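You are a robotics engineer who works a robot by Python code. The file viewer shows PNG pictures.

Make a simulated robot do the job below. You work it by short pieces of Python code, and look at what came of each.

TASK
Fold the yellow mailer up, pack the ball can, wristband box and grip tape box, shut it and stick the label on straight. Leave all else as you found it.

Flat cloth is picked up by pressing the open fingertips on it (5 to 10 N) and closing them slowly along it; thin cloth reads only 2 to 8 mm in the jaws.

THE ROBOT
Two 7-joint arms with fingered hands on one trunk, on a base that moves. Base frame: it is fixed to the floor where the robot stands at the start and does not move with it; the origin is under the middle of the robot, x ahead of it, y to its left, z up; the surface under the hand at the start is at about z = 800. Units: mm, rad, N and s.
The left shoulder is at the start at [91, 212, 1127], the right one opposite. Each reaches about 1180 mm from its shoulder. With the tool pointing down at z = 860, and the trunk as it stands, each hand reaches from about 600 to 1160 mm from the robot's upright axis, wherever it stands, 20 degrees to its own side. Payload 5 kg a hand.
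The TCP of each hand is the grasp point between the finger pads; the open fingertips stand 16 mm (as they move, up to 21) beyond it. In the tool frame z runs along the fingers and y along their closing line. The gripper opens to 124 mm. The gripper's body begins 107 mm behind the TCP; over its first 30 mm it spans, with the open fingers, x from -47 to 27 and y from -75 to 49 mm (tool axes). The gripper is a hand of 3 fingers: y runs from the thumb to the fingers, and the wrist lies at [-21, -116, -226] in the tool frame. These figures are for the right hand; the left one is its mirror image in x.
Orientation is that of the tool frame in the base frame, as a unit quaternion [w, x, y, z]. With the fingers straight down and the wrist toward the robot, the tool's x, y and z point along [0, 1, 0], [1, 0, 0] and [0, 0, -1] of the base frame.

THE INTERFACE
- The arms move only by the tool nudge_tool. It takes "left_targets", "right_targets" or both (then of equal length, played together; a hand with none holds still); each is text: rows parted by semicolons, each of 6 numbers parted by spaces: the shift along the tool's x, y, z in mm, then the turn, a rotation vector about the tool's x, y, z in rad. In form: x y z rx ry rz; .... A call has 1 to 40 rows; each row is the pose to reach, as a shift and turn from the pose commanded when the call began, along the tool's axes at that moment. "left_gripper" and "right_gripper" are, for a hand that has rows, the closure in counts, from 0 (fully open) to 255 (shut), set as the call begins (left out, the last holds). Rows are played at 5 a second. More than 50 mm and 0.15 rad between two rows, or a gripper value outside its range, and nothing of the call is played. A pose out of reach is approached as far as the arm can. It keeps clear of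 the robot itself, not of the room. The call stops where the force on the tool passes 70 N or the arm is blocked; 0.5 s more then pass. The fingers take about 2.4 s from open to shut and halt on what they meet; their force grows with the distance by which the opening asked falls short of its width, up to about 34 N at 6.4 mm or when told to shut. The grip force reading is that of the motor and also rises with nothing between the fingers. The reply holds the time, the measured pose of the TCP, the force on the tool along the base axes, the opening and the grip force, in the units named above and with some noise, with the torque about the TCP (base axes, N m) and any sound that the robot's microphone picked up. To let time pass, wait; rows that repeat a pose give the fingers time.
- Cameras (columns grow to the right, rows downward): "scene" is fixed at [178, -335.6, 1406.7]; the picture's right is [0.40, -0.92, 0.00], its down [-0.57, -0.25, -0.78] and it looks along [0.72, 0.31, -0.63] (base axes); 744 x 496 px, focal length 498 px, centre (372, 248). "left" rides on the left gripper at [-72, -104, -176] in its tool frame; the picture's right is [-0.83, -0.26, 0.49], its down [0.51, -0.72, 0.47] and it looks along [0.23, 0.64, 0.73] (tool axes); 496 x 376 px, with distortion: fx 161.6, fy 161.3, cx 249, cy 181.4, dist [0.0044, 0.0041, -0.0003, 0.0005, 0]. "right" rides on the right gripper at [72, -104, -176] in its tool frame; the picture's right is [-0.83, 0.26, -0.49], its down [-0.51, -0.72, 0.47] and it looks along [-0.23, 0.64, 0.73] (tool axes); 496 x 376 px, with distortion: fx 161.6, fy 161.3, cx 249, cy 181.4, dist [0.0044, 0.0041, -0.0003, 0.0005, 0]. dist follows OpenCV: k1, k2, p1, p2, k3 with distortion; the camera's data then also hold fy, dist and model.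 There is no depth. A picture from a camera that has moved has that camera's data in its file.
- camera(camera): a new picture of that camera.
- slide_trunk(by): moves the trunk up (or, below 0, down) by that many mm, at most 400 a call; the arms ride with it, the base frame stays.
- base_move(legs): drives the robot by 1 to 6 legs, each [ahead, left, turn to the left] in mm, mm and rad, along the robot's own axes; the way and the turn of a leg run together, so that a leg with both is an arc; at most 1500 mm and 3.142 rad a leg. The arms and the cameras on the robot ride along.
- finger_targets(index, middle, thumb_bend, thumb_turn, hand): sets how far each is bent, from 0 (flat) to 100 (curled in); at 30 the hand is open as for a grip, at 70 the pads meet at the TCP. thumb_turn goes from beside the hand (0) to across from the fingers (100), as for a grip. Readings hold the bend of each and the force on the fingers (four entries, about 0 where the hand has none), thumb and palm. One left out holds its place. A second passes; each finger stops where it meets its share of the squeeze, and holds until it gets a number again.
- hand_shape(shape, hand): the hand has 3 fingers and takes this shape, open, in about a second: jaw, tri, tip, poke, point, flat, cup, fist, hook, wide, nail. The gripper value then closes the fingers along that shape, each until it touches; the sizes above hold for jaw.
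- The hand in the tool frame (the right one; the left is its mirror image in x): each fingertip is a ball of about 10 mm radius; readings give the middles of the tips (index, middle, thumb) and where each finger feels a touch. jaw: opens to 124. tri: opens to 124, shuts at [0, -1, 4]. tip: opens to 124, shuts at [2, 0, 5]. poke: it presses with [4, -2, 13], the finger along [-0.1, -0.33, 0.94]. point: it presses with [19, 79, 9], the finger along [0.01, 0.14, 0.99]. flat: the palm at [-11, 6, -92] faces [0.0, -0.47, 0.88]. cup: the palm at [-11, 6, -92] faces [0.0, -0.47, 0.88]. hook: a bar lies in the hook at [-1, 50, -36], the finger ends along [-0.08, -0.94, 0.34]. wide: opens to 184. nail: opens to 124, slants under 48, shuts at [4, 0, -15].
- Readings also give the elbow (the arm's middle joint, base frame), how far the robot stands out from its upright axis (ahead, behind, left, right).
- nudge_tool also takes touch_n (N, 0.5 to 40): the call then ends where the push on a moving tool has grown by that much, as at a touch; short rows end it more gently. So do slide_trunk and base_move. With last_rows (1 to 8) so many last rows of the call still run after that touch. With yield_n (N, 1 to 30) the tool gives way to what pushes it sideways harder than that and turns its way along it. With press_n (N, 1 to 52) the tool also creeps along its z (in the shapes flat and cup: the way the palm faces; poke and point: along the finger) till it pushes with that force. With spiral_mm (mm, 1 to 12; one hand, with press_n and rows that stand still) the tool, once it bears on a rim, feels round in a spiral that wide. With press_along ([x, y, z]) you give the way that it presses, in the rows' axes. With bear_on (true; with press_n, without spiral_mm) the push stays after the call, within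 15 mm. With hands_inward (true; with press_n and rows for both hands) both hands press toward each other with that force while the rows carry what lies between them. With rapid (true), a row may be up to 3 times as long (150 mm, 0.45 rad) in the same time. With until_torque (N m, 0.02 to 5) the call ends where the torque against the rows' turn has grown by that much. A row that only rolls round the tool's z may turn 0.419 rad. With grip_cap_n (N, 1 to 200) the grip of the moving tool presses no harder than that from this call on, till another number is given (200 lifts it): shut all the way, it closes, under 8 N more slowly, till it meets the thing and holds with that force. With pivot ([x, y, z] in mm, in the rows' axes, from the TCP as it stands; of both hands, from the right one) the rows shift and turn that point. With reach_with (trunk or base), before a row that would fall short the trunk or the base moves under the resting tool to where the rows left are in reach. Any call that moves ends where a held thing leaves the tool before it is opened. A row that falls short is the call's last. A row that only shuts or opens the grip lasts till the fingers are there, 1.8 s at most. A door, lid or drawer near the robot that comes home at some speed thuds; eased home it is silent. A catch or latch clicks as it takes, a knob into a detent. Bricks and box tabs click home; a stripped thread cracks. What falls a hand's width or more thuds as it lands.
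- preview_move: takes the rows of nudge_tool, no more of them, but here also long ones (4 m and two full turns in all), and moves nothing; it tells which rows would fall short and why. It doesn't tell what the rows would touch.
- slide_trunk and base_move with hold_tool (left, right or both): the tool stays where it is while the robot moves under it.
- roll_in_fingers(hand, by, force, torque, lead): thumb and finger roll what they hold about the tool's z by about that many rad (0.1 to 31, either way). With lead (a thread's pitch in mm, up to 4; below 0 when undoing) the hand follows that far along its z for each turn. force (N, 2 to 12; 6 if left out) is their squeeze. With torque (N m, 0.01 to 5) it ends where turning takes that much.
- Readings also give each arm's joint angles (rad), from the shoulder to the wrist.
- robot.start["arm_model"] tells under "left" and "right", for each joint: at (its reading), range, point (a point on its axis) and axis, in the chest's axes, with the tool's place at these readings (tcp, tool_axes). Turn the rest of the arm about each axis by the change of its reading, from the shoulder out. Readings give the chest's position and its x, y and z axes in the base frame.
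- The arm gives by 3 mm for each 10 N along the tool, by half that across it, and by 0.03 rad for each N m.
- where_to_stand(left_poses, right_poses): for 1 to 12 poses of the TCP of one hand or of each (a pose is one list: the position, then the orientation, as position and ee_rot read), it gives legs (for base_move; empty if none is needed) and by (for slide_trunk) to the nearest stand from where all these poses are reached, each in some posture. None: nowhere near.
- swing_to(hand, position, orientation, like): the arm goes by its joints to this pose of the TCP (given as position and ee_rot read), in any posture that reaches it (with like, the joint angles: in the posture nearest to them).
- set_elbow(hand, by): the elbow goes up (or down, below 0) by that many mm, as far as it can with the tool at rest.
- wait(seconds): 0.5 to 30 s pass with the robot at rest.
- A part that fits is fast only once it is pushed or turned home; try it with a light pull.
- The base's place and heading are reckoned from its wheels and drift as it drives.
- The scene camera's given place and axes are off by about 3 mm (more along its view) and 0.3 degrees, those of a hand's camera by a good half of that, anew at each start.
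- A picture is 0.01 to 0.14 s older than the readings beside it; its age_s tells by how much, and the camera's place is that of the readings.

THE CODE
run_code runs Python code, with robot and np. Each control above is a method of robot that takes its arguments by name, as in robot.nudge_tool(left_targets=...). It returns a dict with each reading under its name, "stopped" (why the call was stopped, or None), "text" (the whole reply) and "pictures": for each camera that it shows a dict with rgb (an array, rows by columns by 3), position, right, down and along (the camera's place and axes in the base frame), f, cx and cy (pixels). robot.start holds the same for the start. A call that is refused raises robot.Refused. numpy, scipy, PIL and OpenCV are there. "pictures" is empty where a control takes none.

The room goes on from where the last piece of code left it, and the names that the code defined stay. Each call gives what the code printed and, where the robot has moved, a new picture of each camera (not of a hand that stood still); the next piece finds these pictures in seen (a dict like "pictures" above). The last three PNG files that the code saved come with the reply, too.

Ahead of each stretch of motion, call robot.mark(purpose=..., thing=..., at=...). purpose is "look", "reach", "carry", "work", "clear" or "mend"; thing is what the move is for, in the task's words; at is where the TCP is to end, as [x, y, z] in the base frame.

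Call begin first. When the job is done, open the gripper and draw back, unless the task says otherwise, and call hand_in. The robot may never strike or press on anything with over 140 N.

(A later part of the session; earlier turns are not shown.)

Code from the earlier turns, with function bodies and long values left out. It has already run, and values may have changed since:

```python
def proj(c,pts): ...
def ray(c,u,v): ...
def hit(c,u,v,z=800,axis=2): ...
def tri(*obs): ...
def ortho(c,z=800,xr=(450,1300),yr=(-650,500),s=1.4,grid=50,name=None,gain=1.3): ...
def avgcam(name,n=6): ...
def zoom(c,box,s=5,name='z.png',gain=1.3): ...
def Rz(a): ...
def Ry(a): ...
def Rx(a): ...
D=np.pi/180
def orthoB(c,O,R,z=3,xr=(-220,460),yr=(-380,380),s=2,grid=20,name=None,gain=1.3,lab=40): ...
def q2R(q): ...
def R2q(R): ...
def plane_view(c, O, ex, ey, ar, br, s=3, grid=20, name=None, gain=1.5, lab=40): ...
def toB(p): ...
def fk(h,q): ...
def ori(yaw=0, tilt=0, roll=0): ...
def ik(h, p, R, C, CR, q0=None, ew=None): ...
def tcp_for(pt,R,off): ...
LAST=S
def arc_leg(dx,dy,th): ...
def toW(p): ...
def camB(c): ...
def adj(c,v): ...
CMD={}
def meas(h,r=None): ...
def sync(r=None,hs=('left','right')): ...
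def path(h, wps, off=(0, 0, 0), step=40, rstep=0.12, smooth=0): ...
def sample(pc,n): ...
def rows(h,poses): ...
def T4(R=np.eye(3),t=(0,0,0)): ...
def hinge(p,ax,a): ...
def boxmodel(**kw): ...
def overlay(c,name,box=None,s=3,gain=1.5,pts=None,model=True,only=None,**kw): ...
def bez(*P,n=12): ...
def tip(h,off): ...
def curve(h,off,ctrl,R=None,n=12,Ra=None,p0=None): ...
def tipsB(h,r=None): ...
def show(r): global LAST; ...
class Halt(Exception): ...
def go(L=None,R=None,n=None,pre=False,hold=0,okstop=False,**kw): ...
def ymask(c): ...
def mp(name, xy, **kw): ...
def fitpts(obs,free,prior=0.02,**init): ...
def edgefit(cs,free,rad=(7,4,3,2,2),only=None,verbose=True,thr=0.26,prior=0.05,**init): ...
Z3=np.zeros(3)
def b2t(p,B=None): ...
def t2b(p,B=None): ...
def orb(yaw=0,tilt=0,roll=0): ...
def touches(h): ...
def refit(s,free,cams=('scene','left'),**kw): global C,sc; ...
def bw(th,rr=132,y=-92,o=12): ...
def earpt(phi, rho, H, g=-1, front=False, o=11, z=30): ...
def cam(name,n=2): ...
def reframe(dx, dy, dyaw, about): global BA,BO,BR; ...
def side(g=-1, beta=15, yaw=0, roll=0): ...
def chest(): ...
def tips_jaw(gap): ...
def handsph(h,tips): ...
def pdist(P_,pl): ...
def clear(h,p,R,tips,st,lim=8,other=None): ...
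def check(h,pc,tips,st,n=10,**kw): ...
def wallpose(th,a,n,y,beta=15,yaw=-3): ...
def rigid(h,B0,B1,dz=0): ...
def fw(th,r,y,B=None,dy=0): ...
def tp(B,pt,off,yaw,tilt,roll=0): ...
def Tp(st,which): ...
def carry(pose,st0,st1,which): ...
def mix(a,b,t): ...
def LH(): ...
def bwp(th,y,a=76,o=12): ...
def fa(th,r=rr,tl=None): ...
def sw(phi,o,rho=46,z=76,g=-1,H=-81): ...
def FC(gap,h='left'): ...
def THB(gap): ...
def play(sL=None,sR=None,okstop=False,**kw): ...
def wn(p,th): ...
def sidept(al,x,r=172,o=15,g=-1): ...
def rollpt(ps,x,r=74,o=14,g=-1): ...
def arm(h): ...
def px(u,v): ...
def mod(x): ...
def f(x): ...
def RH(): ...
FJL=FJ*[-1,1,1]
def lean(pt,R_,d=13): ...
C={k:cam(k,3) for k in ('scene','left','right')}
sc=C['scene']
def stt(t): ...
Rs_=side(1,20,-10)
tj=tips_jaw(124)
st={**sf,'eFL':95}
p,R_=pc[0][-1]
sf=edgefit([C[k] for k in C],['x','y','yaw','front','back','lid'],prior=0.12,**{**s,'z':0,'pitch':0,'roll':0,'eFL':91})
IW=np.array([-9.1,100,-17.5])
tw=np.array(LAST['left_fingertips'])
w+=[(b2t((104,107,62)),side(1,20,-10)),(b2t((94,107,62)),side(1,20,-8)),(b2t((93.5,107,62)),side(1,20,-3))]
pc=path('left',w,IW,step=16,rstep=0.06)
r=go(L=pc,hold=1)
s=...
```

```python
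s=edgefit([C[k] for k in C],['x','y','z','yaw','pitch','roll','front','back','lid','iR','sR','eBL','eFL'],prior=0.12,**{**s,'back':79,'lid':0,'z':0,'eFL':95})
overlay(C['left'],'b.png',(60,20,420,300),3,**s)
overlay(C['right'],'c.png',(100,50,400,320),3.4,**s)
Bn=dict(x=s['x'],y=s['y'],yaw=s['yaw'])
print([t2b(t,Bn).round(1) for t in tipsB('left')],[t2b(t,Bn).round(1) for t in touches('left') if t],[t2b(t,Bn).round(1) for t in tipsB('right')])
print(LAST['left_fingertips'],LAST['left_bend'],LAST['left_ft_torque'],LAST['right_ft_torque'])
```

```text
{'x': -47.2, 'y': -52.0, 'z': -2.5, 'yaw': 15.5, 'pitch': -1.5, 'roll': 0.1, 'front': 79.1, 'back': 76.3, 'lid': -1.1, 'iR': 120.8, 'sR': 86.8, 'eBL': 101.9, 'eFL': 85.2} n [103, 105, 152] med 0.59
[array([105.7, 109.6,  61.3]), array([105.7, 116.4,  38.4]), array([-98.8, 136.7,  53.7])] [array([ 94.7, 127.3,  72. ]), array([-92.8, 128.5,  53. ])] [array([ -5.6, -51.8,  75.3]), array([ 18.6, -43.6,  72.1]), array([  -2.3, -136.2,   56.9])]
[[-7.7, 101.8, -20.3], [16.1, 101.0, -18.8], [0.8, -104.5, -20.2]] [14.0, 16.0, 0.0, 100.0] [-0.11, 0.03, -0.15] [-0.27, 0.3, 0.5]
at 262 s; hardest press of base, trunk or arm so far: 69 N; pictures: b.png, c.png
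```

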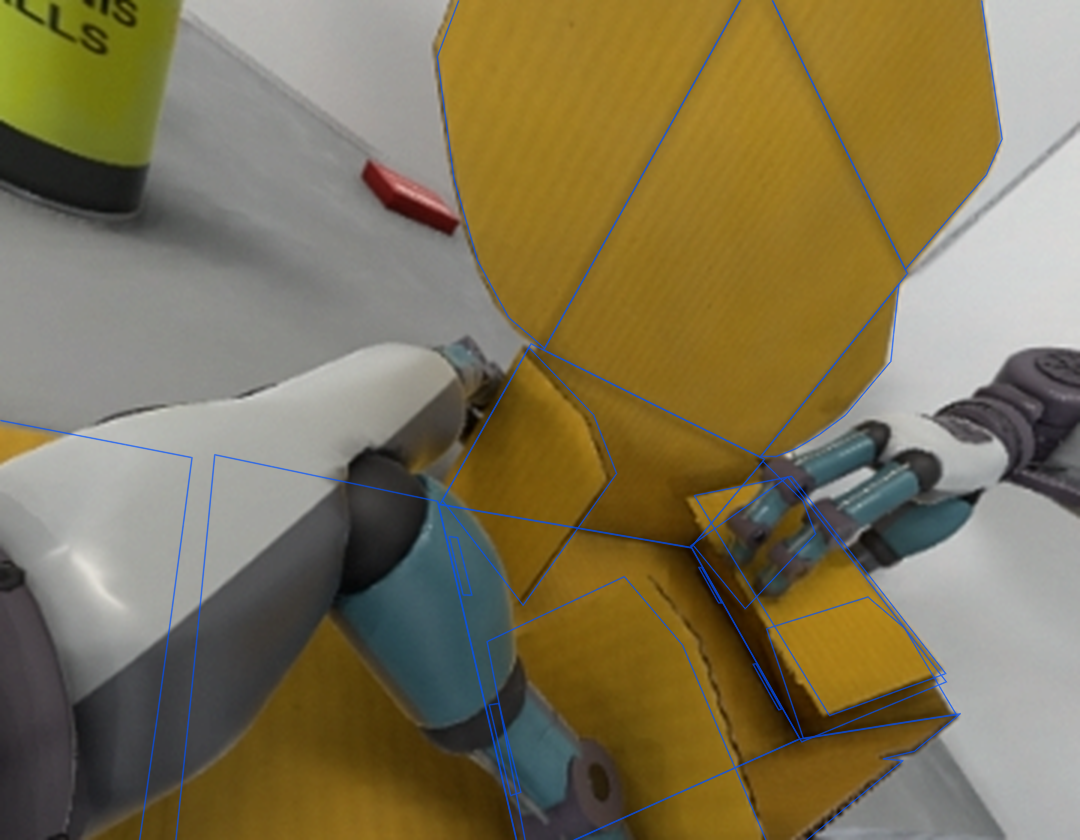

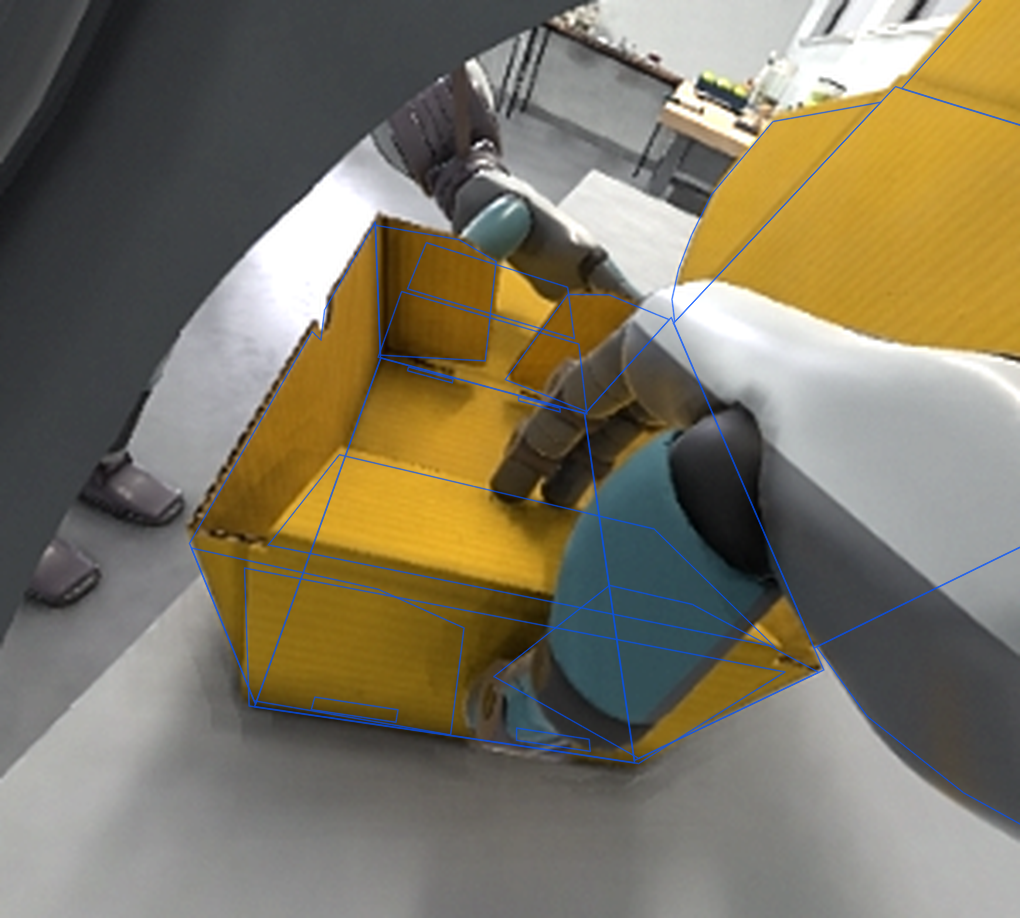

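```python
sync(hs=['right'])
BX=dict(x=s['x']-0.5,y=s['y']-1,yaw=s['yaw']-0.3)
off=FC(72,'right');p0=tip('right',off);print(t2b(p0))
w=[(p0+b2t((0,-5,3))-b2t((0,0,0)),CMD['right'][1])]
w+=[(b2t((3,-57,98)),orb(88,12))]
pcR=path('right',w,off,step=6,rstep=0.06)
# left: thumb 2 mm further out and in
pL,RL=CMD['left'];pi=tip('left',IW);Rn=Rz(1.0*D)@RL
pcL=path('left',[(pi+b2t((-2,0,0))-b2t((0,0,0)),Rn)],IW)
robot.mark(purpose='mend',thing='right inner wall of the mailer',at=toW(pcR[0][-1][0]).tolist())
r=go(L=pcL,R=pcR,n=6,right_gripper=102,okstop=True)
s=refit(s,['x','y','z','yaw','pitch','roll','front','back','lid','iR','sR'],cams=('scene','left','right'),iR=105)
overlay(C['left'],'b.png',(60,20,420,300),3,**s)
overlay(sc,'a.png',(200,150,560,460),3,**s)
```

```text
[  8.82563724 -41.94054028  70.02031536]
t=264.3 stop=None
 left: B[-74.2  45.2  47.5] F[ 0.2 -0.2  0.3] gap 183.5 g 0.1 elb[-448.  623.   84.] ff[0.0, 0.0, 0.0, 0.1, 0.1, 0.1] tips[[23, 77, 60], [21, 85, 38], [-179, 46, 55]]
 right: B[ -23.5 -150.7   96.4] F[-0.1 -0.   1.2] gap 72.4 g 0.0 elb[-405. -353.  324.] ff[0.4, 0.1, 0.0, 0.0, 0.0, 0.0] tips[[-41, -114, 101], [-19, -102, 101], [-4, -198, 83]]
   right_touch [[12.2, 38.8, 15.3], None, None]
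  off by right [-0.7  3.2 -1.7]
{'x': -48.5, 'y': -60.0, 'z': -3.7, 'yaw': 18.1, 'pitch': -2.2, 'roll': -0.3, 'front': 80.3, 'back': 75.7, 'lid': -1.0, 'iR': 100.4, 'sR': 85.4} n [174, 103, 110] med 0.56
at 264 s; hardest press of base, trunk or arm so far: 69 N; pictures: scene, right, left, b.png, a.png
```

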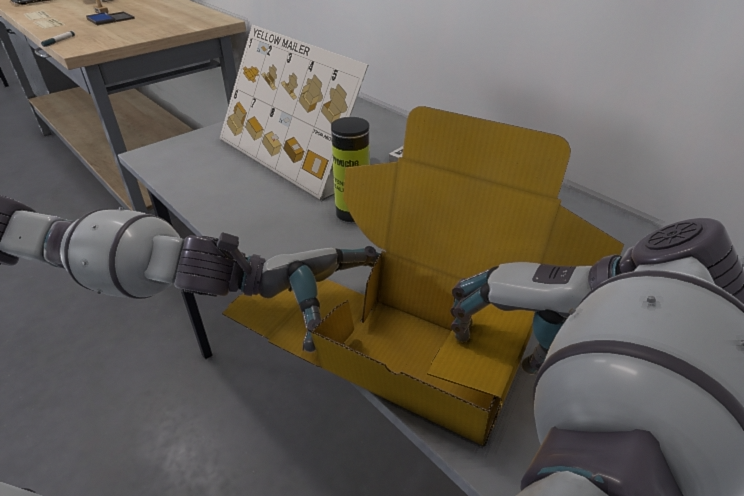

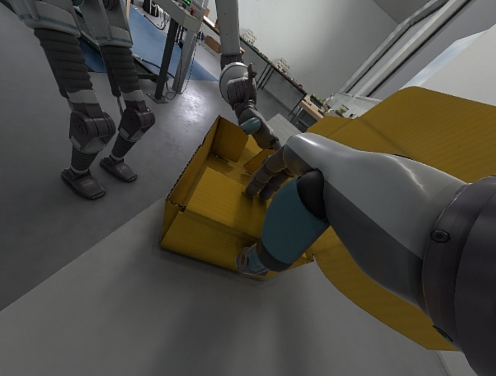

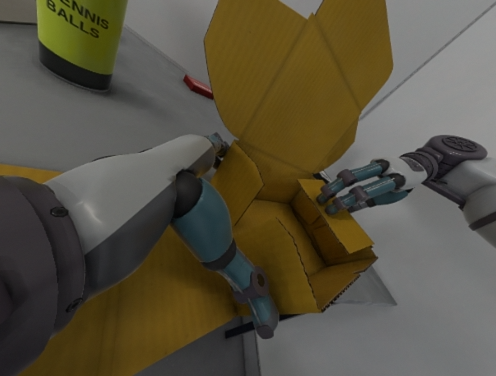

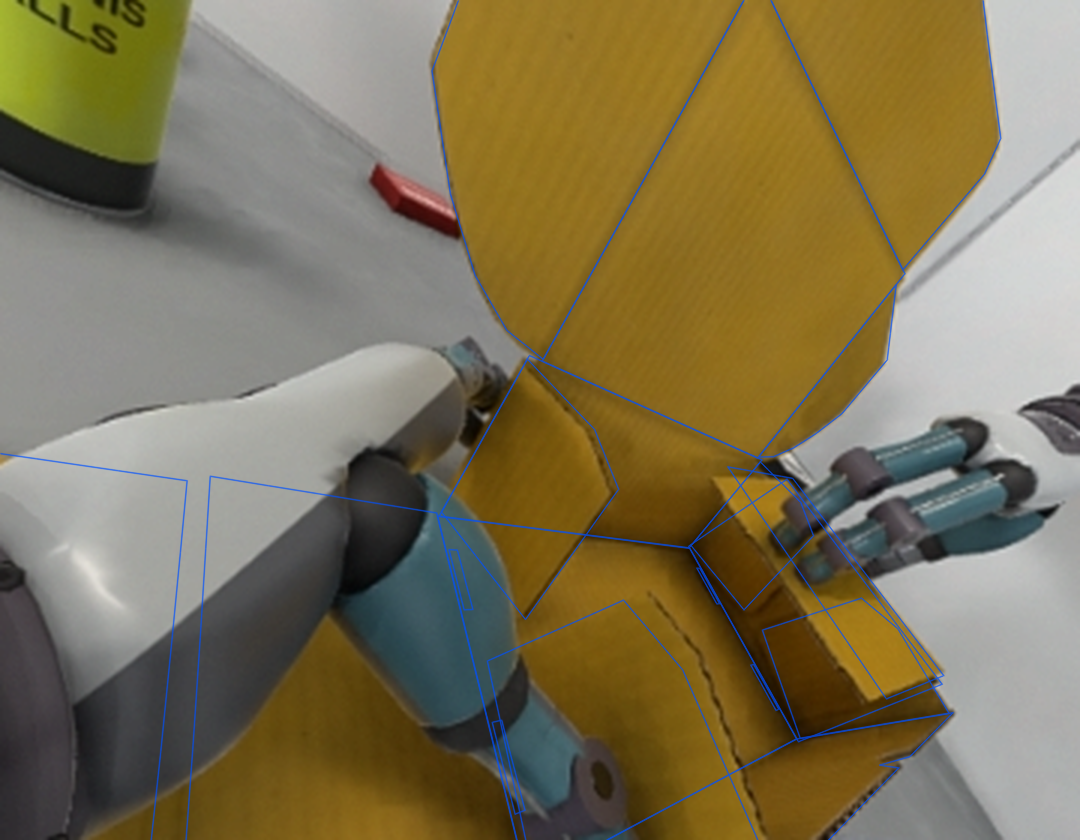

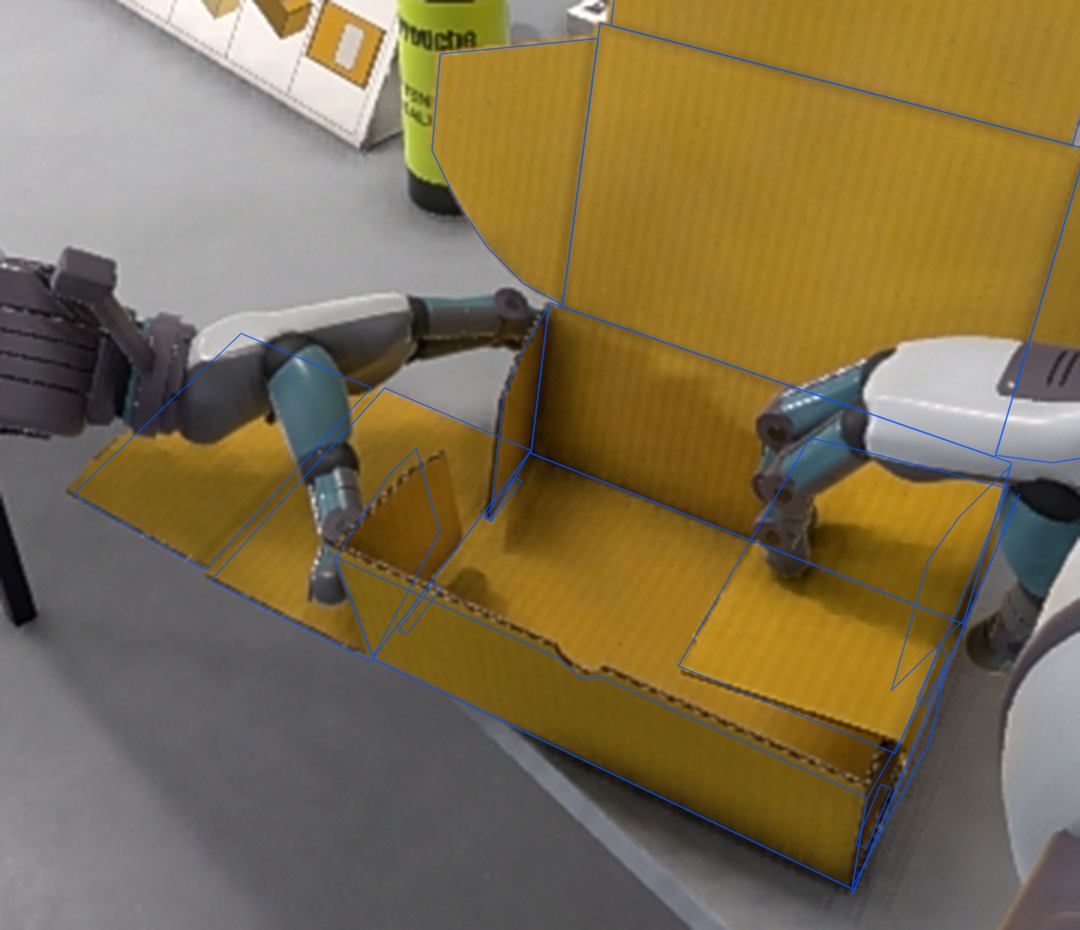

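```python
sync()
s=edgefit([C[k] for k in C],['x','y','z','yaw','pitch','roll','front','back','lid','iR','sR','eBL','eFL'],prior=0.12,**{**s,'eFL':95,'iR':104})
def t2bf(p,st): M=np.linalg.inv(Tp(st,'base'));return M[:3,:3]@p+M[:3,3]+[0,0,2]
print([t2bf(t,s).round(1) for t in tipsB('left')],[t2bf(t,s).round(1) for t in tipsB('right')])
print(clear('left',*LH(),s,lim=15),clear('right',*RH(),s,lim=15))
overlay(C['right'],'c.png',(100,50,400,320),3.4,**s)
zoom(C['left'],(170,100,310,350),4,'b.png',1.8)
```

```text
{'x': -48.5, 'y': -60.1, 'z': -3.7, 'yaw': 18.1, 'pitch': -2.3, 'roll': -0.4, 'front': 80.4, 'back': 75.6, 'lid': -1.1, 'iR': 100.4, 'sR': 85.4, 'eBL': 101.9, 'eFL': 81.8} n [109, 100, 176] med 0.57
[array([112.9, 108.1,  59.8]), array([113.1, 116. ,  38.3]), array([-88.2, 141.2,  63.4])] [array([ -5.1, -54.3, 104.5]), array([ 19. , -49.1, 103.8]), array([   3.2, -146. ,   85.9])]
['front:thT 4', 'back:midT 3', 'eFL:thT 3', 'eBL:mid 3'] ['eFR:thT 12', 'sR:thT 1', 'iR:midT -7']
at 264 s; hardest press of base, trunk or arm so far: 69 N; pictures: c.png, b.png
```

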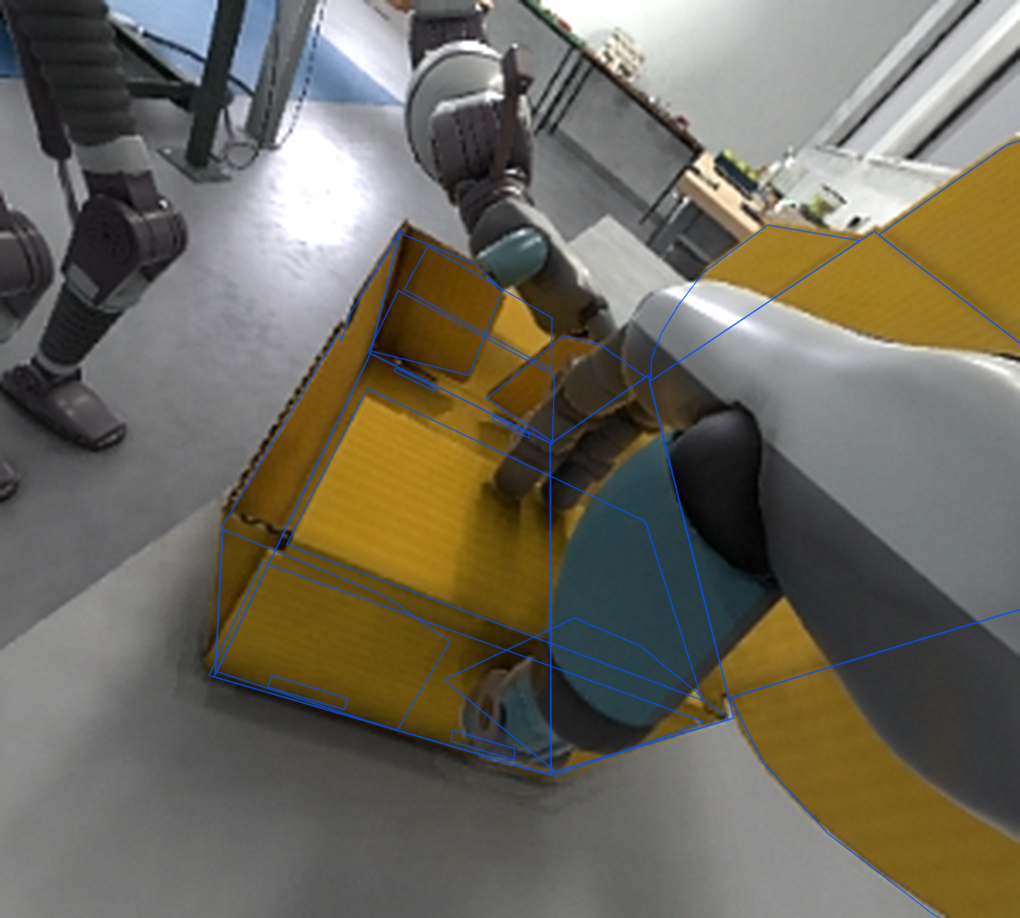

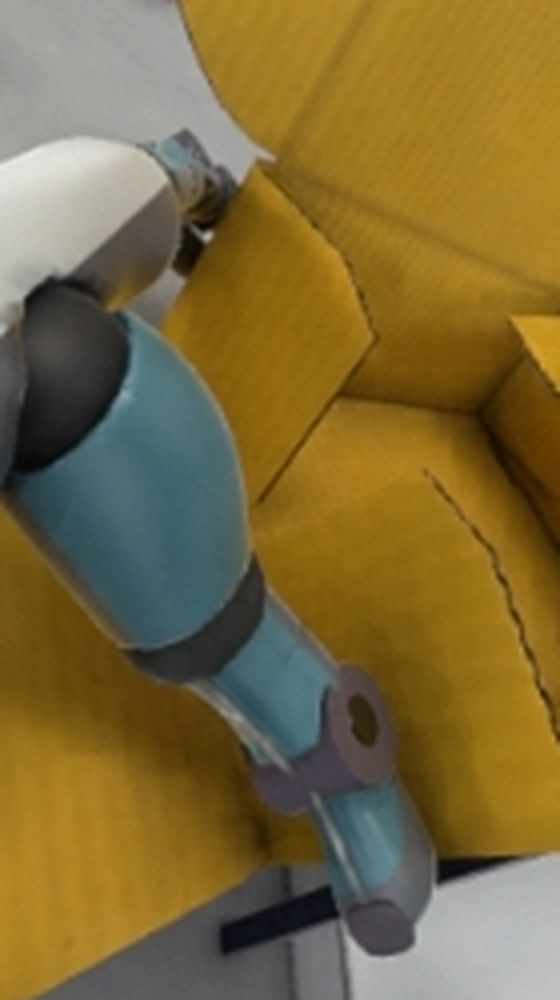

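```python
robot.mark(purpose='reach',thing='long walls of the mailer',at=toW(CMD['left'][0]).tolist())
r=robot.finger_targets(index=3,middle=4,hand='left');show(r);print(r['left_bend'],r['left_fingertips'])
tw=np.array(r['left_fingertips'])
def b2tf(p,st): M=Tp(st,'base');return M[:3,:3]@(np.array(p,float)-[0,0,2])+M[:3,3]
BX=dict(x=s['x']-1.5,y=s['y'],yaw=s['yaw'])
for yw in (-2,-4,-6):
    R_=side(1,20,yw);p=b2t((-107,124,46))-R_@tw[2]
    print(yw,[t2b(p+R_@t).round() for t in tw],clear('left',p,R_,tw,s,lim=15))
```

```text
t=265.6 stop=None
 left: B[-74.3  45.   47.6] F[0.4 0.2 0.4] gap 204.3 g 0.0 elb[-448.  621.   85.] ff[0.0, 0.0, 0.0, 0.0, 0.1, 0.0] tips[[36, 83, 70], [28, 76, 35], [-179, 46, 55]]
 right: B[ -23.6 -150.7   96.3] F[-0.6  1.1  0.2] gap 72.5 g 0.0 elb[-405. -353.  324.] ff[0.5, 0.0, 0.0, 0.0, 0.0, 0.1] tips[[-41, -114, 101], [-19, -102, 101], [-4, -198, 83]]
   left_mean force [0.2, 0.15, -0.25]
   right_mean force [0.3, -0.13, 0.61]
   right_touch [[11.5, 39.4, 14.9], None, None]
[2.0, 14.0, 0.0, 100.0] [[-15.5, 114.9, -26.0], [15.3, 106.5, -8.1], [-0.2, -102.8, -20.0]]
-2 [array([111., 117.,  62.]), array([102., 111.,  27.]), array([-107.,  124.,   46.])] ['front:thT 5', 'back:mid -14', 'eFL:thT 5', 'eBL:mid -14']
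-4 [array([110., 109.,  62.]), array([101., 104.,  27.]), array([-107.,  124.,   46.])] ['front:thT 5', 'back:mid -14', 'eFL:thT 5', 'eBL:mid -8']
-6 [array([110., 102.,  62.]), array([101.,  96.,  27.]), array([-107.,  124.,   46.])] ['front:thT 5', 'back:mid -14', 'eFL:thT 5', 'eBL:idx -8']
at 266 s; hardest press of base, trunk or arm so far: 69 N; pictures: scene, left
```

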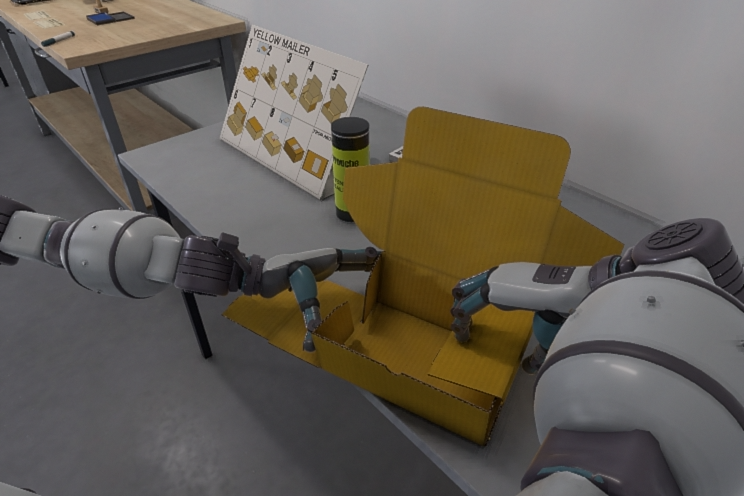

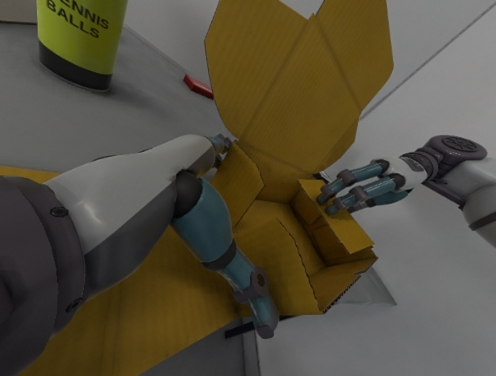

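```python
r=robot.wait(seconds=0.5);show(r);print(r['left_bend'],r['left_fingertips'],r['left_touch'],r['left_shape'])
C={k:cam(k,2) for k in ('scene','left')};sc=C['scene']
zoom(C['left'],(190,110,270,190),10,'b.png',1.8)
zoom(sc,(280,220,400,300),8,'a.png',1.6)
```

```text
t=266.1 stop=None
 left: B[-74.1  45.1  47.5] F[-0.7 -1.  -0.5] gap 203.3 g 0.0 elb[-448.  621.   85.] ff[0.0, 0.1, 0.0, 0.0, 0.0, 0.0] tips[[35, 82, 70], [38, 83, 37], [-179, 46, 55]]
 right: B[ -23.5 -150.7   96.3] F[0.1 0.  0.5] gap 72.5 g 0.0 elb[-405. -353.  324.] ff[0.4, 0.1, 0.0, 0.1, 0.0, 0.0] tips[[-42, -114, 100], [-19, -102, 101], [-4, -198, 83]]
   left_mean force [0.06, -0.31, 0.09]
   right_mean force [-0.24, 0.3, 0.68]
   right_touch [[11.7, 39.0, 15.1], None, None]
Traceback (most recent call last):
  File "code146", line 2, in <module>
    r=robot.wait(seconds=0.5);show(r);print(r['left_bend'],r['left_fingertips'],r['left_touch'],r['left_shape'])
                                                                                ~^^^^^^^^^^^^^^
KeyError: 'left_touch'
at 266 s; hardest press of base, trunk or arm so far: 69 N; pictures: scene
```

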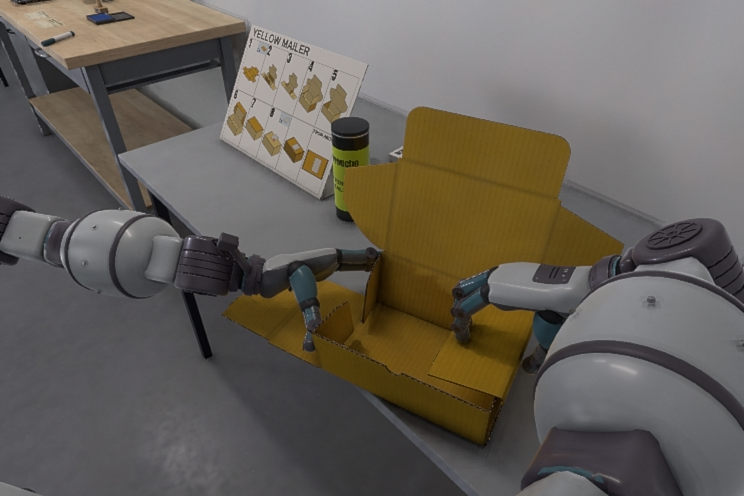

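```python
BX=dict(x=s['x'],y=s['y'],yaw=s['yaw'])
M=boxmodel(**s)
def cornerx(name,z,M,idx):
    a,b=t2b(M[name][idx[0]]),t2b(M[name][idx[1]]);return a+(b-a)*(z-a[2])/(b[2]-a[2])
cf=cornerx('front',37,M,(1,2));cb=cornerx('back',50,M,(1,2));print(cf,cb)
tw=np.array([[-9.1,100.0,-17.5],[16.2,100.6,-17.4],[1.1,-102.5,-18.4]])
R_=side(1,20,-3);p=b2t((cb[0]+10.5,118.5,47))-R_@tw[0]
print([t2b(p+R_@t).round(1) for t in tw],clear('left',p,R_,tw,s,lim=15))
print([t2b(t).round(1) for t in tipsB('left')])
# first out a little, then in
pm=p+b2t((0,9,2))-b2t((0,0,0))
pc=path('left',[(pm,R_),(p,R_)],step=6,rstep=0.04)
robot.mark(purpose='reach',thing='long walls of the mailer',at=toW(p).tolist())
r=go(L=pc,left_gripper=0,hold=1)
print(r['left_bend'],r['left_fingertips'],touches('left'))
s=refit(s,['x','y','z','yaw','pitch','roll','front','back','lid','iR','sR'],cams=('scene','left','right'))
print([t2bf(t,s).round(1) for t in tipsB('left')])
zoom(C['left'],(170,100,310,350),4,'b.png',1.8)
```

```text
[-89.92523725 126.29822932  37.        ] [ 91.54541191 126.33807084  50.        ]
[array([102. , 118.5,  47. ]), array([103.1, 127. ,  23.2]), array([-100. ,  133.4,   37.7])] ['front:thT -0', 'back:midT -2', 'eFL:thT -0', 'eBL:midT 3']
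[array([123.5, 109. ,  70.3]), array([126.9, 108.6,  37. ]), array([-90.6, 141.5,  55.1])]
t=267.5 stop=None
 left: B[-82.5  45.7  33.6] F[-0.9  0.7  0.2] gap 183.7 g 0.0 elb[-489.  595.   55.] ff[0.1, 0.0, 0.0, 0.0, 0.5, 0.0] tips[[11, 87, 48], [10, 93, 27], [-187, 37, 40]]
 right: B[ -23.4 -150.9   96.3] F[-0.2  0.1  0.2] gap 72.0 g 0.1 elb[-405. -353.  324.] ff[0.4, 0.1, 0.1, 0.0, 0.1, 0.0] tips[[-40, -114, 100], [-19, -102, 101], [-3, -199, 83]]
   left_touch [None, None, [-4.1, -95.3, -13.1]]
   right_touch [[12.4, 38.3, 15.1], None, None]
[15.0, 16.0, 0.0, 100.0] [[-7.8, 101.2, -19.3], [14.5, 101.6, -17.8], [-0.2, -102.8, -20.0]] [None, None, [-177.0, 31.0, 42.0]]
{'x': -50.1, 'y': -62.4, 'z': -3.0, 'yaw': 18.8, 'pitch': -2.0, 'roll': -0.2, 'front': 80.3, 'back': 75.3, 'lid': -0.4, 'iR': 101.8, 'sR': 86.0} n [175, 99, 119] med 0.64
[array([107.8, 121.6,  47.7]), array([107.9, 127.9,  26.2]), array([-95.7, 137.8,  47.1])]
at 268 s; hardest press of base, trunk or arm so far: 69 N; pictures: scene, left, b.png
```

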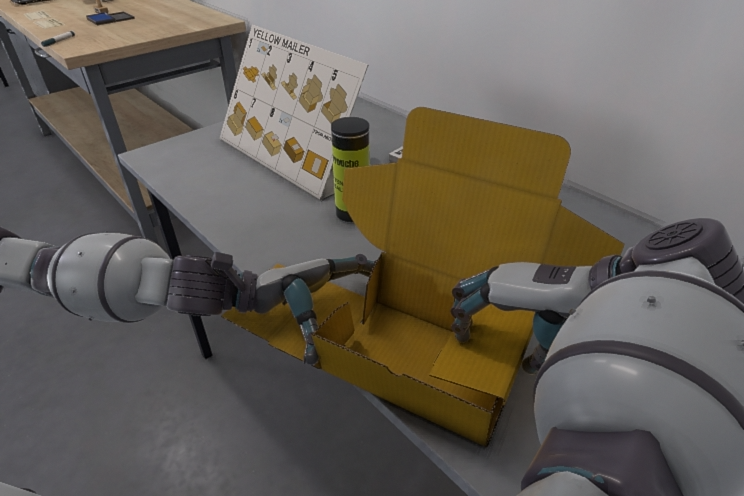

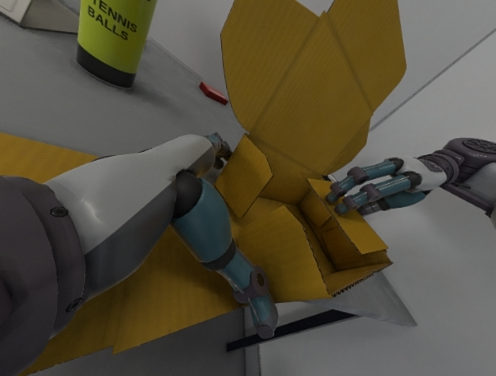

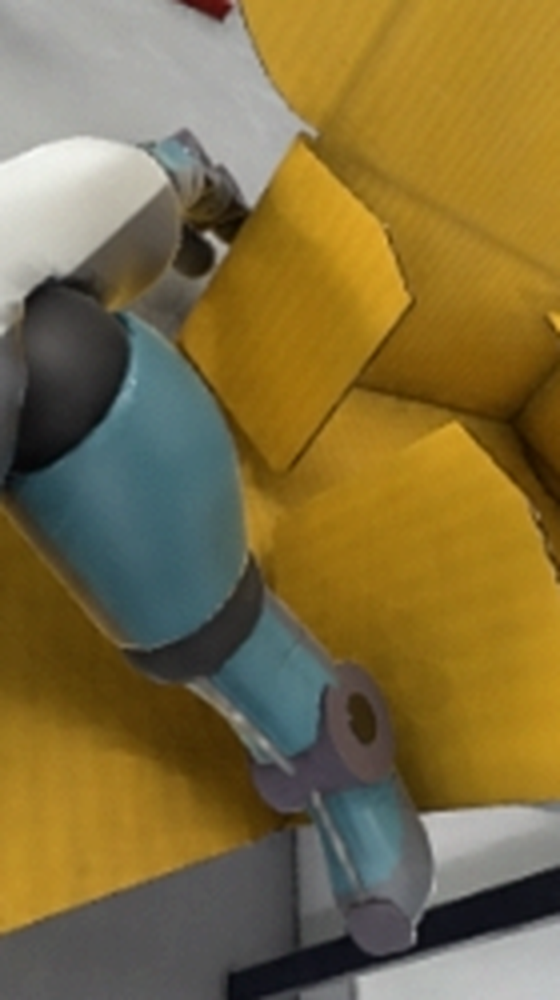

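```python
robot.mark(purpose='work',thing='long walls of the mailer',at=toW(CMD['left'][0]).tolist())
BX=dict(x=s['x'],y=s['y'],yaw=s['yaw'])
p,R_=CMD['left'];d=b2t((-1.5,0,0))-b2t((0,0,0))
r=play([(p+d*t,R_) for t in (0.3,0.6,1,1)],None,left_gripper=25,grip_cap_n=4)
print(r['left_bend'],r['left_fingertips'],touches('left'))
s=refit(s,['x','y','z','yaw','pitch','roll','front','back','lid','iR','sR'],cams=('scene','left','right'),front=85,back=83)
print([t2bf(t,s).round(1) for t in tipsB('left')])
overlay(sc,'a.png',(200,80,640,460),2.6,**s)
```

```text
t=269.2 stop=None
 left: B[-83.7  45.9  31.9] F[-0.9  1.8 -0.1] gap 170.6 g 3.9 elb[-491.  598.   51.] ff[0.8, 0.0, 0.0, 0.1, 1.1, 0.0] tips[[3, 79, 44], [1, 84, 21], [-179, 33, 36]]
 right: B[ -23.4 -151.    96.5] F[ 0.7 -1.3  0.9] gap 75.1 g 0.0 elb[-405. -353.  324.] ff[0.3, 0.0, 0.0, 0.0, 1.5, 0.0] tips[[-41, -115, 100], [-19, -102, 101], [-3, -197, 82]]
   left_touch [[-11.2, 83.1, -21.4], None, [-3.1, -95.2, -4.6]]
   right_touch [None, None, [-9.6, -41.7, 4.6]]
[20.0, 21.0, 0.0, 100.0] [[-8.3, 92.6, -12.5], [15.7, 91.6, -10.0], [-0.5, -95.1, -13.1]] [[-8.0, 83.0, 50.0], None, [-176.0, 24.0, 36.0]]
{'x': -48.6, 'y': -70.0, 'z': -2.3, 'yaw': 19.7, 'pitch': -1.9, 'roll': -0.6, 'front': 82.3, 'back': 76.9, 'lid': -0.8, 'iR': 108.3, 'sR': 87.2} n [167, 77, 141] med 0.52
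[array([100.4, 122.2,  44.8]), array([ 99.2, 128.3,  21.4]), array([-86.6, 140.1,  43. ])]
at 269 s; hardest press of base, trunk or arm so far: 69 N; pictures: scene, right, left, a.png
```

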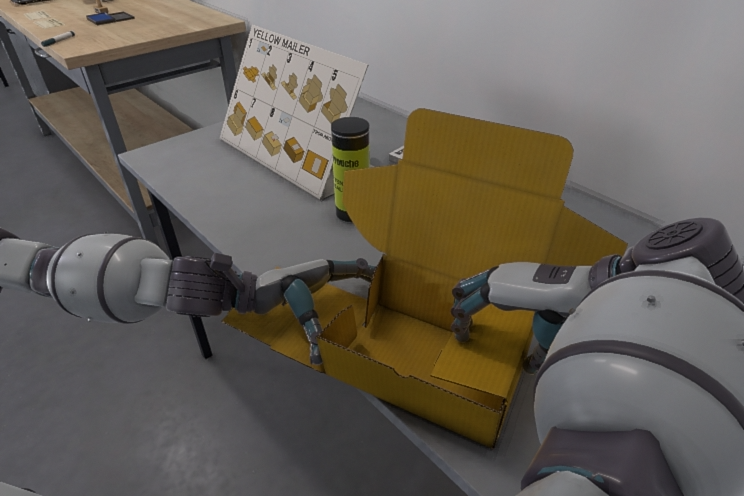

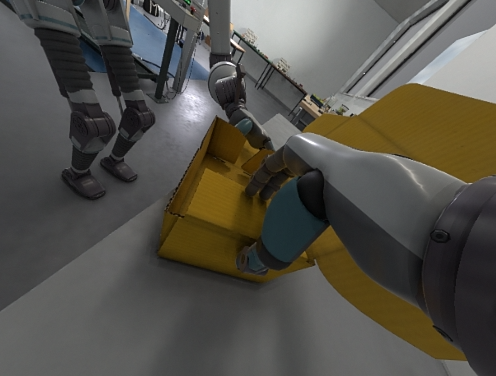

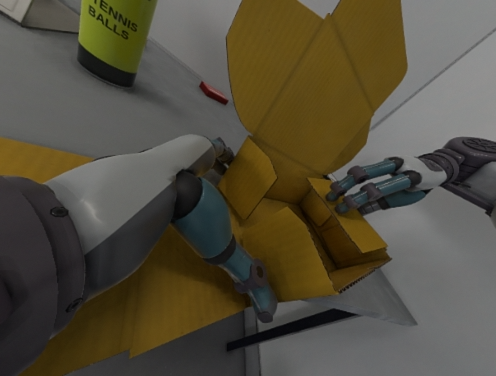

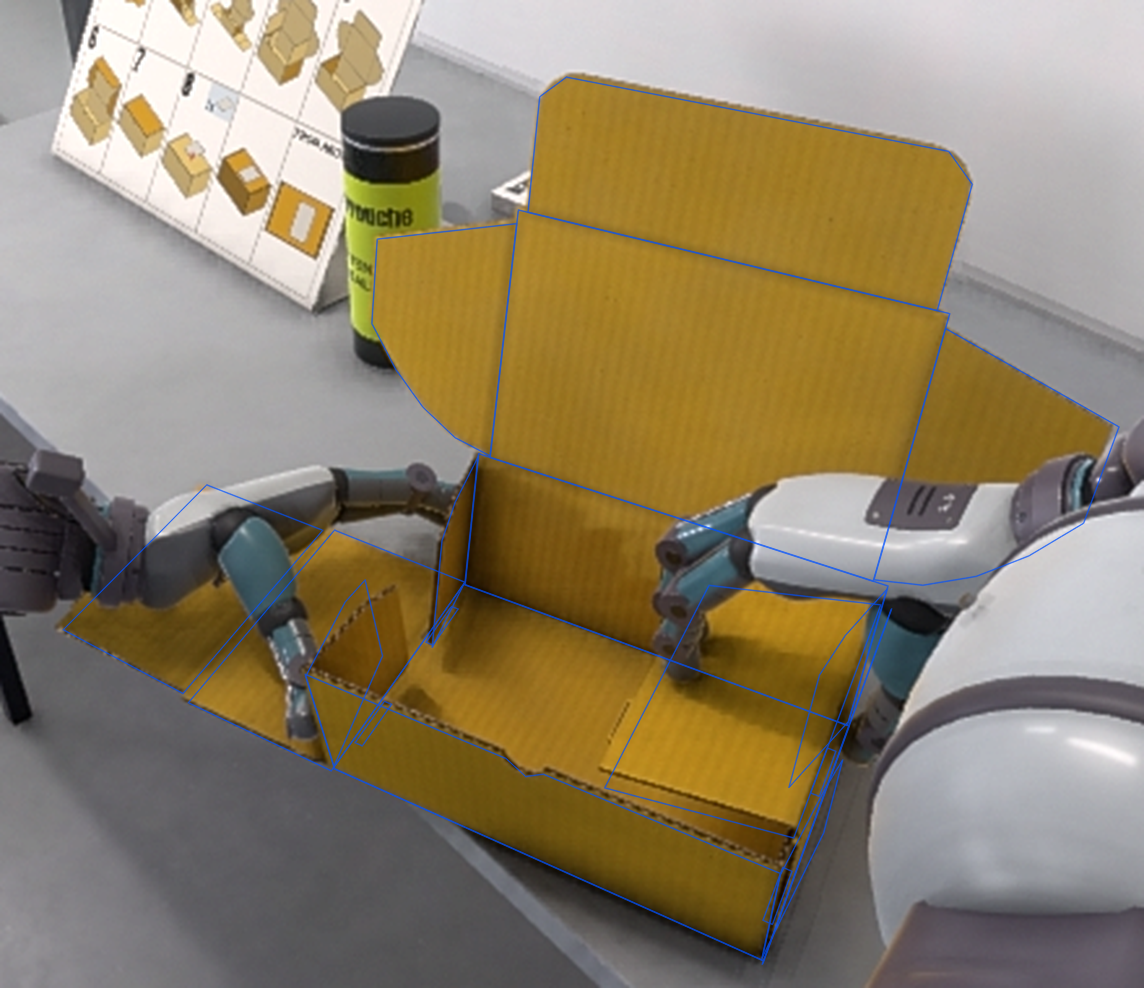

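```python
s.update(eFL=96)
BX=dict(x=s['x'],y=s['y'],yaw=s['yaw'])
def earframe(st,nm='eBL'):
    q=boxmodel(**st)[nm];o=q[0];ea=q[4]-q[0];ea/=np.linalg.norm(ea);en=q[1]-q[0];en-=ea*(en@ea);en/=np.linalg.norm(en)
    return o-3*ea,ea,en
def earpose(st,a,n,roll,nm='eBL'):
    o,ea,en=earframe(st,nm);y=np.cross(ea,en)
    if y@(Rz(st['yaw']*D)@[0,-1,0])<0: y=-y
    z=Rz(st['yaw']*D)@np.array([np.sin(roll*D),0,-np.cos(roll*D)]);z-=y*(z@y);z/=np.linalg.norm(z)
    return o+a*ea+n*en,np.stack([np.cross(y,z),y,z],1)
pe,Re=earpose(s,66,47,10);print(t2b(pe))
gp=pe-Re@np.array([2,0,4.])
up=gp-Re[:,2]*55
FW=np.array([3.5,92,-11.])
p0,Ra=CMD['left']
w=[(p0+b2t((3,22,6))-b2t((0,0,0)),Ra)]
w+=curve('left',Z3,[b2t((-15,175,90)),b2t((5,165,150)),up-Re[:,2]*15,up],Re,n=14,p0=w[0][0],Ra=Ra)
pc=path('left',w,step=35,rstep=0.135)
n=int(np.ceil(pc[1][-1]));print(n)
check('left',pc,lambda t:tips_jaw(max(48,168-max(0,t*n*0.2-0.3)*70)),s,n=2*n,other=RH(),lim=10)
print('grasp',clear('left',gp,Re,tips_jaw(48),s,lim=20))
su={**s,'back':89.5,'eBL':91}
pe2,Re2=earpose(su,66,47,22.5);print('upright',t2b(pe2),clear('left',pe2-Re2@np.array([2,0,4.]),Re2,tips_jaw(3),su,lim=20),clear('right',*RH(),su,lim=20))
go(L=pc,pre=True)
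```

```text
[ 48.70140067 117.08433207  74.84005162]
15
  0 [  9. 136.  37.] ['back:idxT 4', 'eBL:idxT 4']
  1 [  8. 143.  41.] ['back:idxT 6', 'eBL:idxT 6']
  2 [  7. 145.  45.] ['back:idxT 2', 'eBL:idxT 2']
  3 [  5. 148.  50.] ['back:idxT -1', 'eBL:idxT -1']
  4 [  4. 150.  54.] ['back:idxT -3', 'eBL:idxT -4', 'dL:idxK 4']
  5 [  3. 152.  59.] ['back:idxT 1', 'eBL:idxT -6', 'dL:idxK 2']
  6 [  2. 154.  64.] ['back:midT 4', 'eBL:idxT -8', 'dL:idx 4']
  7 [  1. 156.  68.] ['back:midT 7', 'eBL:idxT -9', 'dL:midK 1']
  8 [  0. 157.  74.] ['eBL:idxT -10', 'dL:midK -4']
  9 [ -0. 158.  79.] ['eBL:idxT -11', 'dL:midK -3']
  10 [ -1. 159.  84.] ['eBL:idxT -11', 'dL:midK 1']
  11 [ -0. 159.  89.] ['eBL:idxT -10', 'dL:midK 5']
  12 [ -0. 159.  94.] ['eBL:idxT -6', 'dL:midK 10']
  13 [  1. 159.  99.] ['eBL:idxT -1']
  14 [  2. 158. 104.] ['eBL:midT 1']
  15 [  3. 157. 109.] ['eBL:midT 1']
  16 [  4. 156. 114.] ['eBL:midT 2']
  17 [  6. 154. 119.] ['eBL:midT 5']
  18 [  8. 152. 123.] ['eBL:midT 7']
  19 [ 10. 149. 127.] ['eBL:midT 10']
grasp ['back:midT 13', 'lid:mid 16']
upright [ 32.40771227 125.86827897  65.90395663] ['eFL:idxK 18', 'eBL:thT -0'] ['eFR:thT 6', 'eBR:thT 15', 'sR:thT -6', 'iR:idxT 5']
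15 every row is in reach
at 269 s; hardest press of base, trunk or arm so far: 69 N; pictures: scene
```

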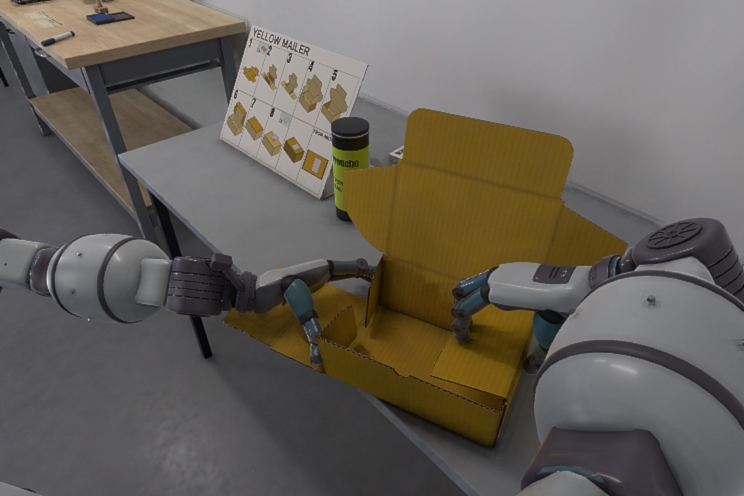

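```python
sv=dict(CMD)
pa=p0+b2t((-3,40,10))-b2t((0,0,0))
CMD['left']=(pa,Ra)
w=curve('left',Z3,[b2t((-35,215,85)),b2t((-15,200,165)),up-Re[:,2]*30,up],Re,n=14)
pc=path('left',w,step=35,rstep=0.135)
n=int(np.ceil(pc[1][-1]));print(n)
check('left',pc,lambda t:tips_jaw(max(48,168-max(0,t*n*0.2-0.1)*60)),s,n=2*n,other=RH(),lim=12)
CMD.update(sv)
```

```text
14
at 269 s; hardest press of base, trunk or arm so far: 69 N; pictures: none, as the robot has not moved
```

```python
robot.mark(purpose='mend',thing='left back ear of the mailer',at=toW(gp).tolist())
r=go(L=path('left',[(pa,Ra)],step=22))
r=go(L=pc,left_gripper=186,grip_cap_n=200)
s=refit(s,['x','y','z','yaw','pitch','roll','front','back','lid','iR','sR','eBL'],cams=('scene','left','right'))
print(r['left_fingertips'])
overlay(C['left'],'b.png',(100,40,400,320),3.2,**s)
```

```text
t=270.2 stop=stopped in row 2 (left hand): the held thing left the tool; the commanded pose is now the measured one
 left: B[-91.5  62.4  37.8] F[ 0.7  0.6 -0.5] gap 170.1 g 3.7 elb[-497.  617.   56.] ff[0.5, 0.1, 0.1, 0.1, 0.0, 0.0] tips[[-5, 94, 50], [-7, 101, 27], [-184, 50, 42]]
 right: B[ -24.4 -151.4   96.2] F[-0.1 -1.   0.1] gap 70.2 g 0.1 elb[-405. -353.  324.] ff[0.6, 0.0, 0.0, 0.1, 0.2, 0.0] tips[[-42, -115, 100], [-20, -102, 101], [-5, -197, 83]]
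   left_touch [[-11.9, 87.1, -3.3], None, None]
   right_touch [[11.1, 38.3, 14.6], None, None]
   stopped in row 2 (left hand) the held thing left the tool; the commanded pose is now the measured one
  off by left [  7.6 -19.1  -4.7]
Traceback (most recent call last):
  File "code151", line 3, in <module>
    r=go(L=path('left',[(pa,Ra)],step=22))
  File "code14", line 31, in go
    if (r['stopped'] and not okstop and 'touch_n' not in kw) or short: raise Halt(str(r['stopped']))
                                                                       ^^^^^^^^^^^^^^^^^^^^^^^^^^^^^
Halt: stopped in row 2 (left hand): the held thing left the tool; the commanded pose is now the measured one
at 270 s; hardest press of base, trunk or arm so far: 69 N; pictures: scene, right, left
```

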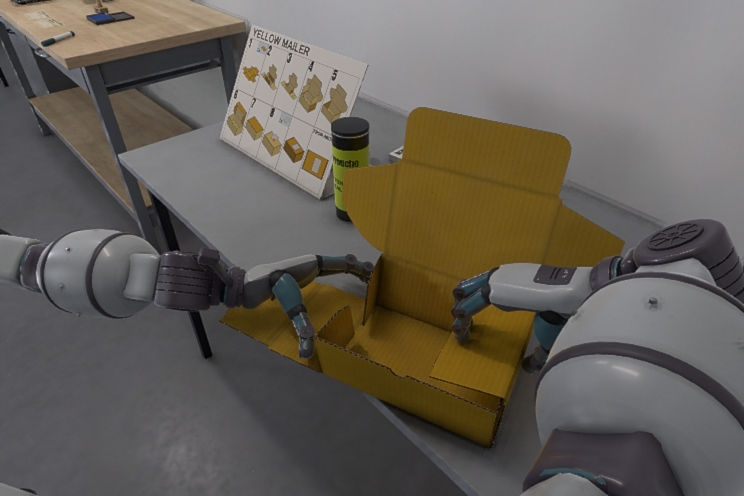

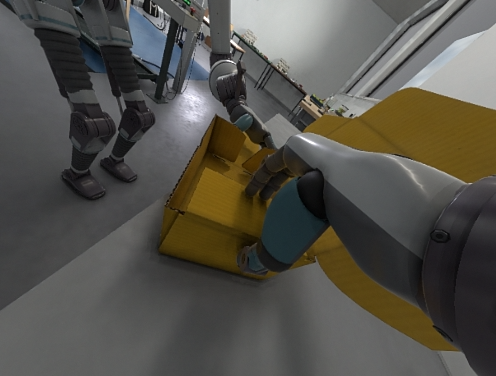

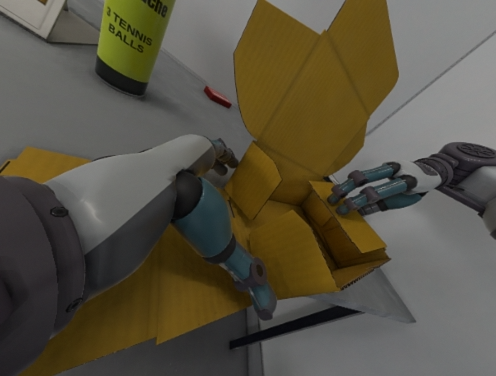

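```python
w2=[(pa,Ra)]+w
pc=path('left',w2,step=35,rstep=0.135)
r=go(L=pc,left_gripper=186,grip_cap_n=200)
s=refit(s,['x','y','z','yaw','pitch','roll','front','back','lid','iR','sR','eBL'],cams=('scene','left','right'),y=-64)
print(r['left_fingertips'])
overlay(C['left'],'b.png',(100,40,400,320),3.2,**s)
```

```text
t=273.9 stop=None
 left: B[-51.9  49.3 132.1] F[-0.1  0.4  0.8] gap 48.9 g 0.1 elb[-195.  563.  458.] ff[0.0, 0.1, 0.1, 0.0, 0.0, 0.0] tips[[-41, 17, 124], [-19, 28, 129], [-71, 80, 129]]
 right: B[ -24.2 -150.9   96. ] F[-0.1 -0.7  0.6] gap 72.9 g 0.2 elb[-405. -353.  324.] ff[0.4, 0.0, 0.1, 0.1, 0.0, 0.0] tips[[-42, -114, 99], [-20, -102, 101], [-4, -198, 83]]
   right_touch [[10.0, 37.6, 13.9], None, None]
{'x': -51.5, 'y': -66.4, 'z': -1.1, 'yaw': 20.5, 'pitch': -1.4, 'roll': -0.0, 'front': 80.9, 'back': 74.0, 'lid': 0.3, 'iR': 107.8, 'sR': 87.6, 'eBL': 102.4} n [182, 83, 133] med 0.54
[[-8.2, 33.7, 5.4], [16.4, 35.6, 5.2], [-0.8, -36.3, 3.7]]
at 274 s; hardest press of base, trunk or arm so far: 69 N; pictures: scene, left, b.png
```

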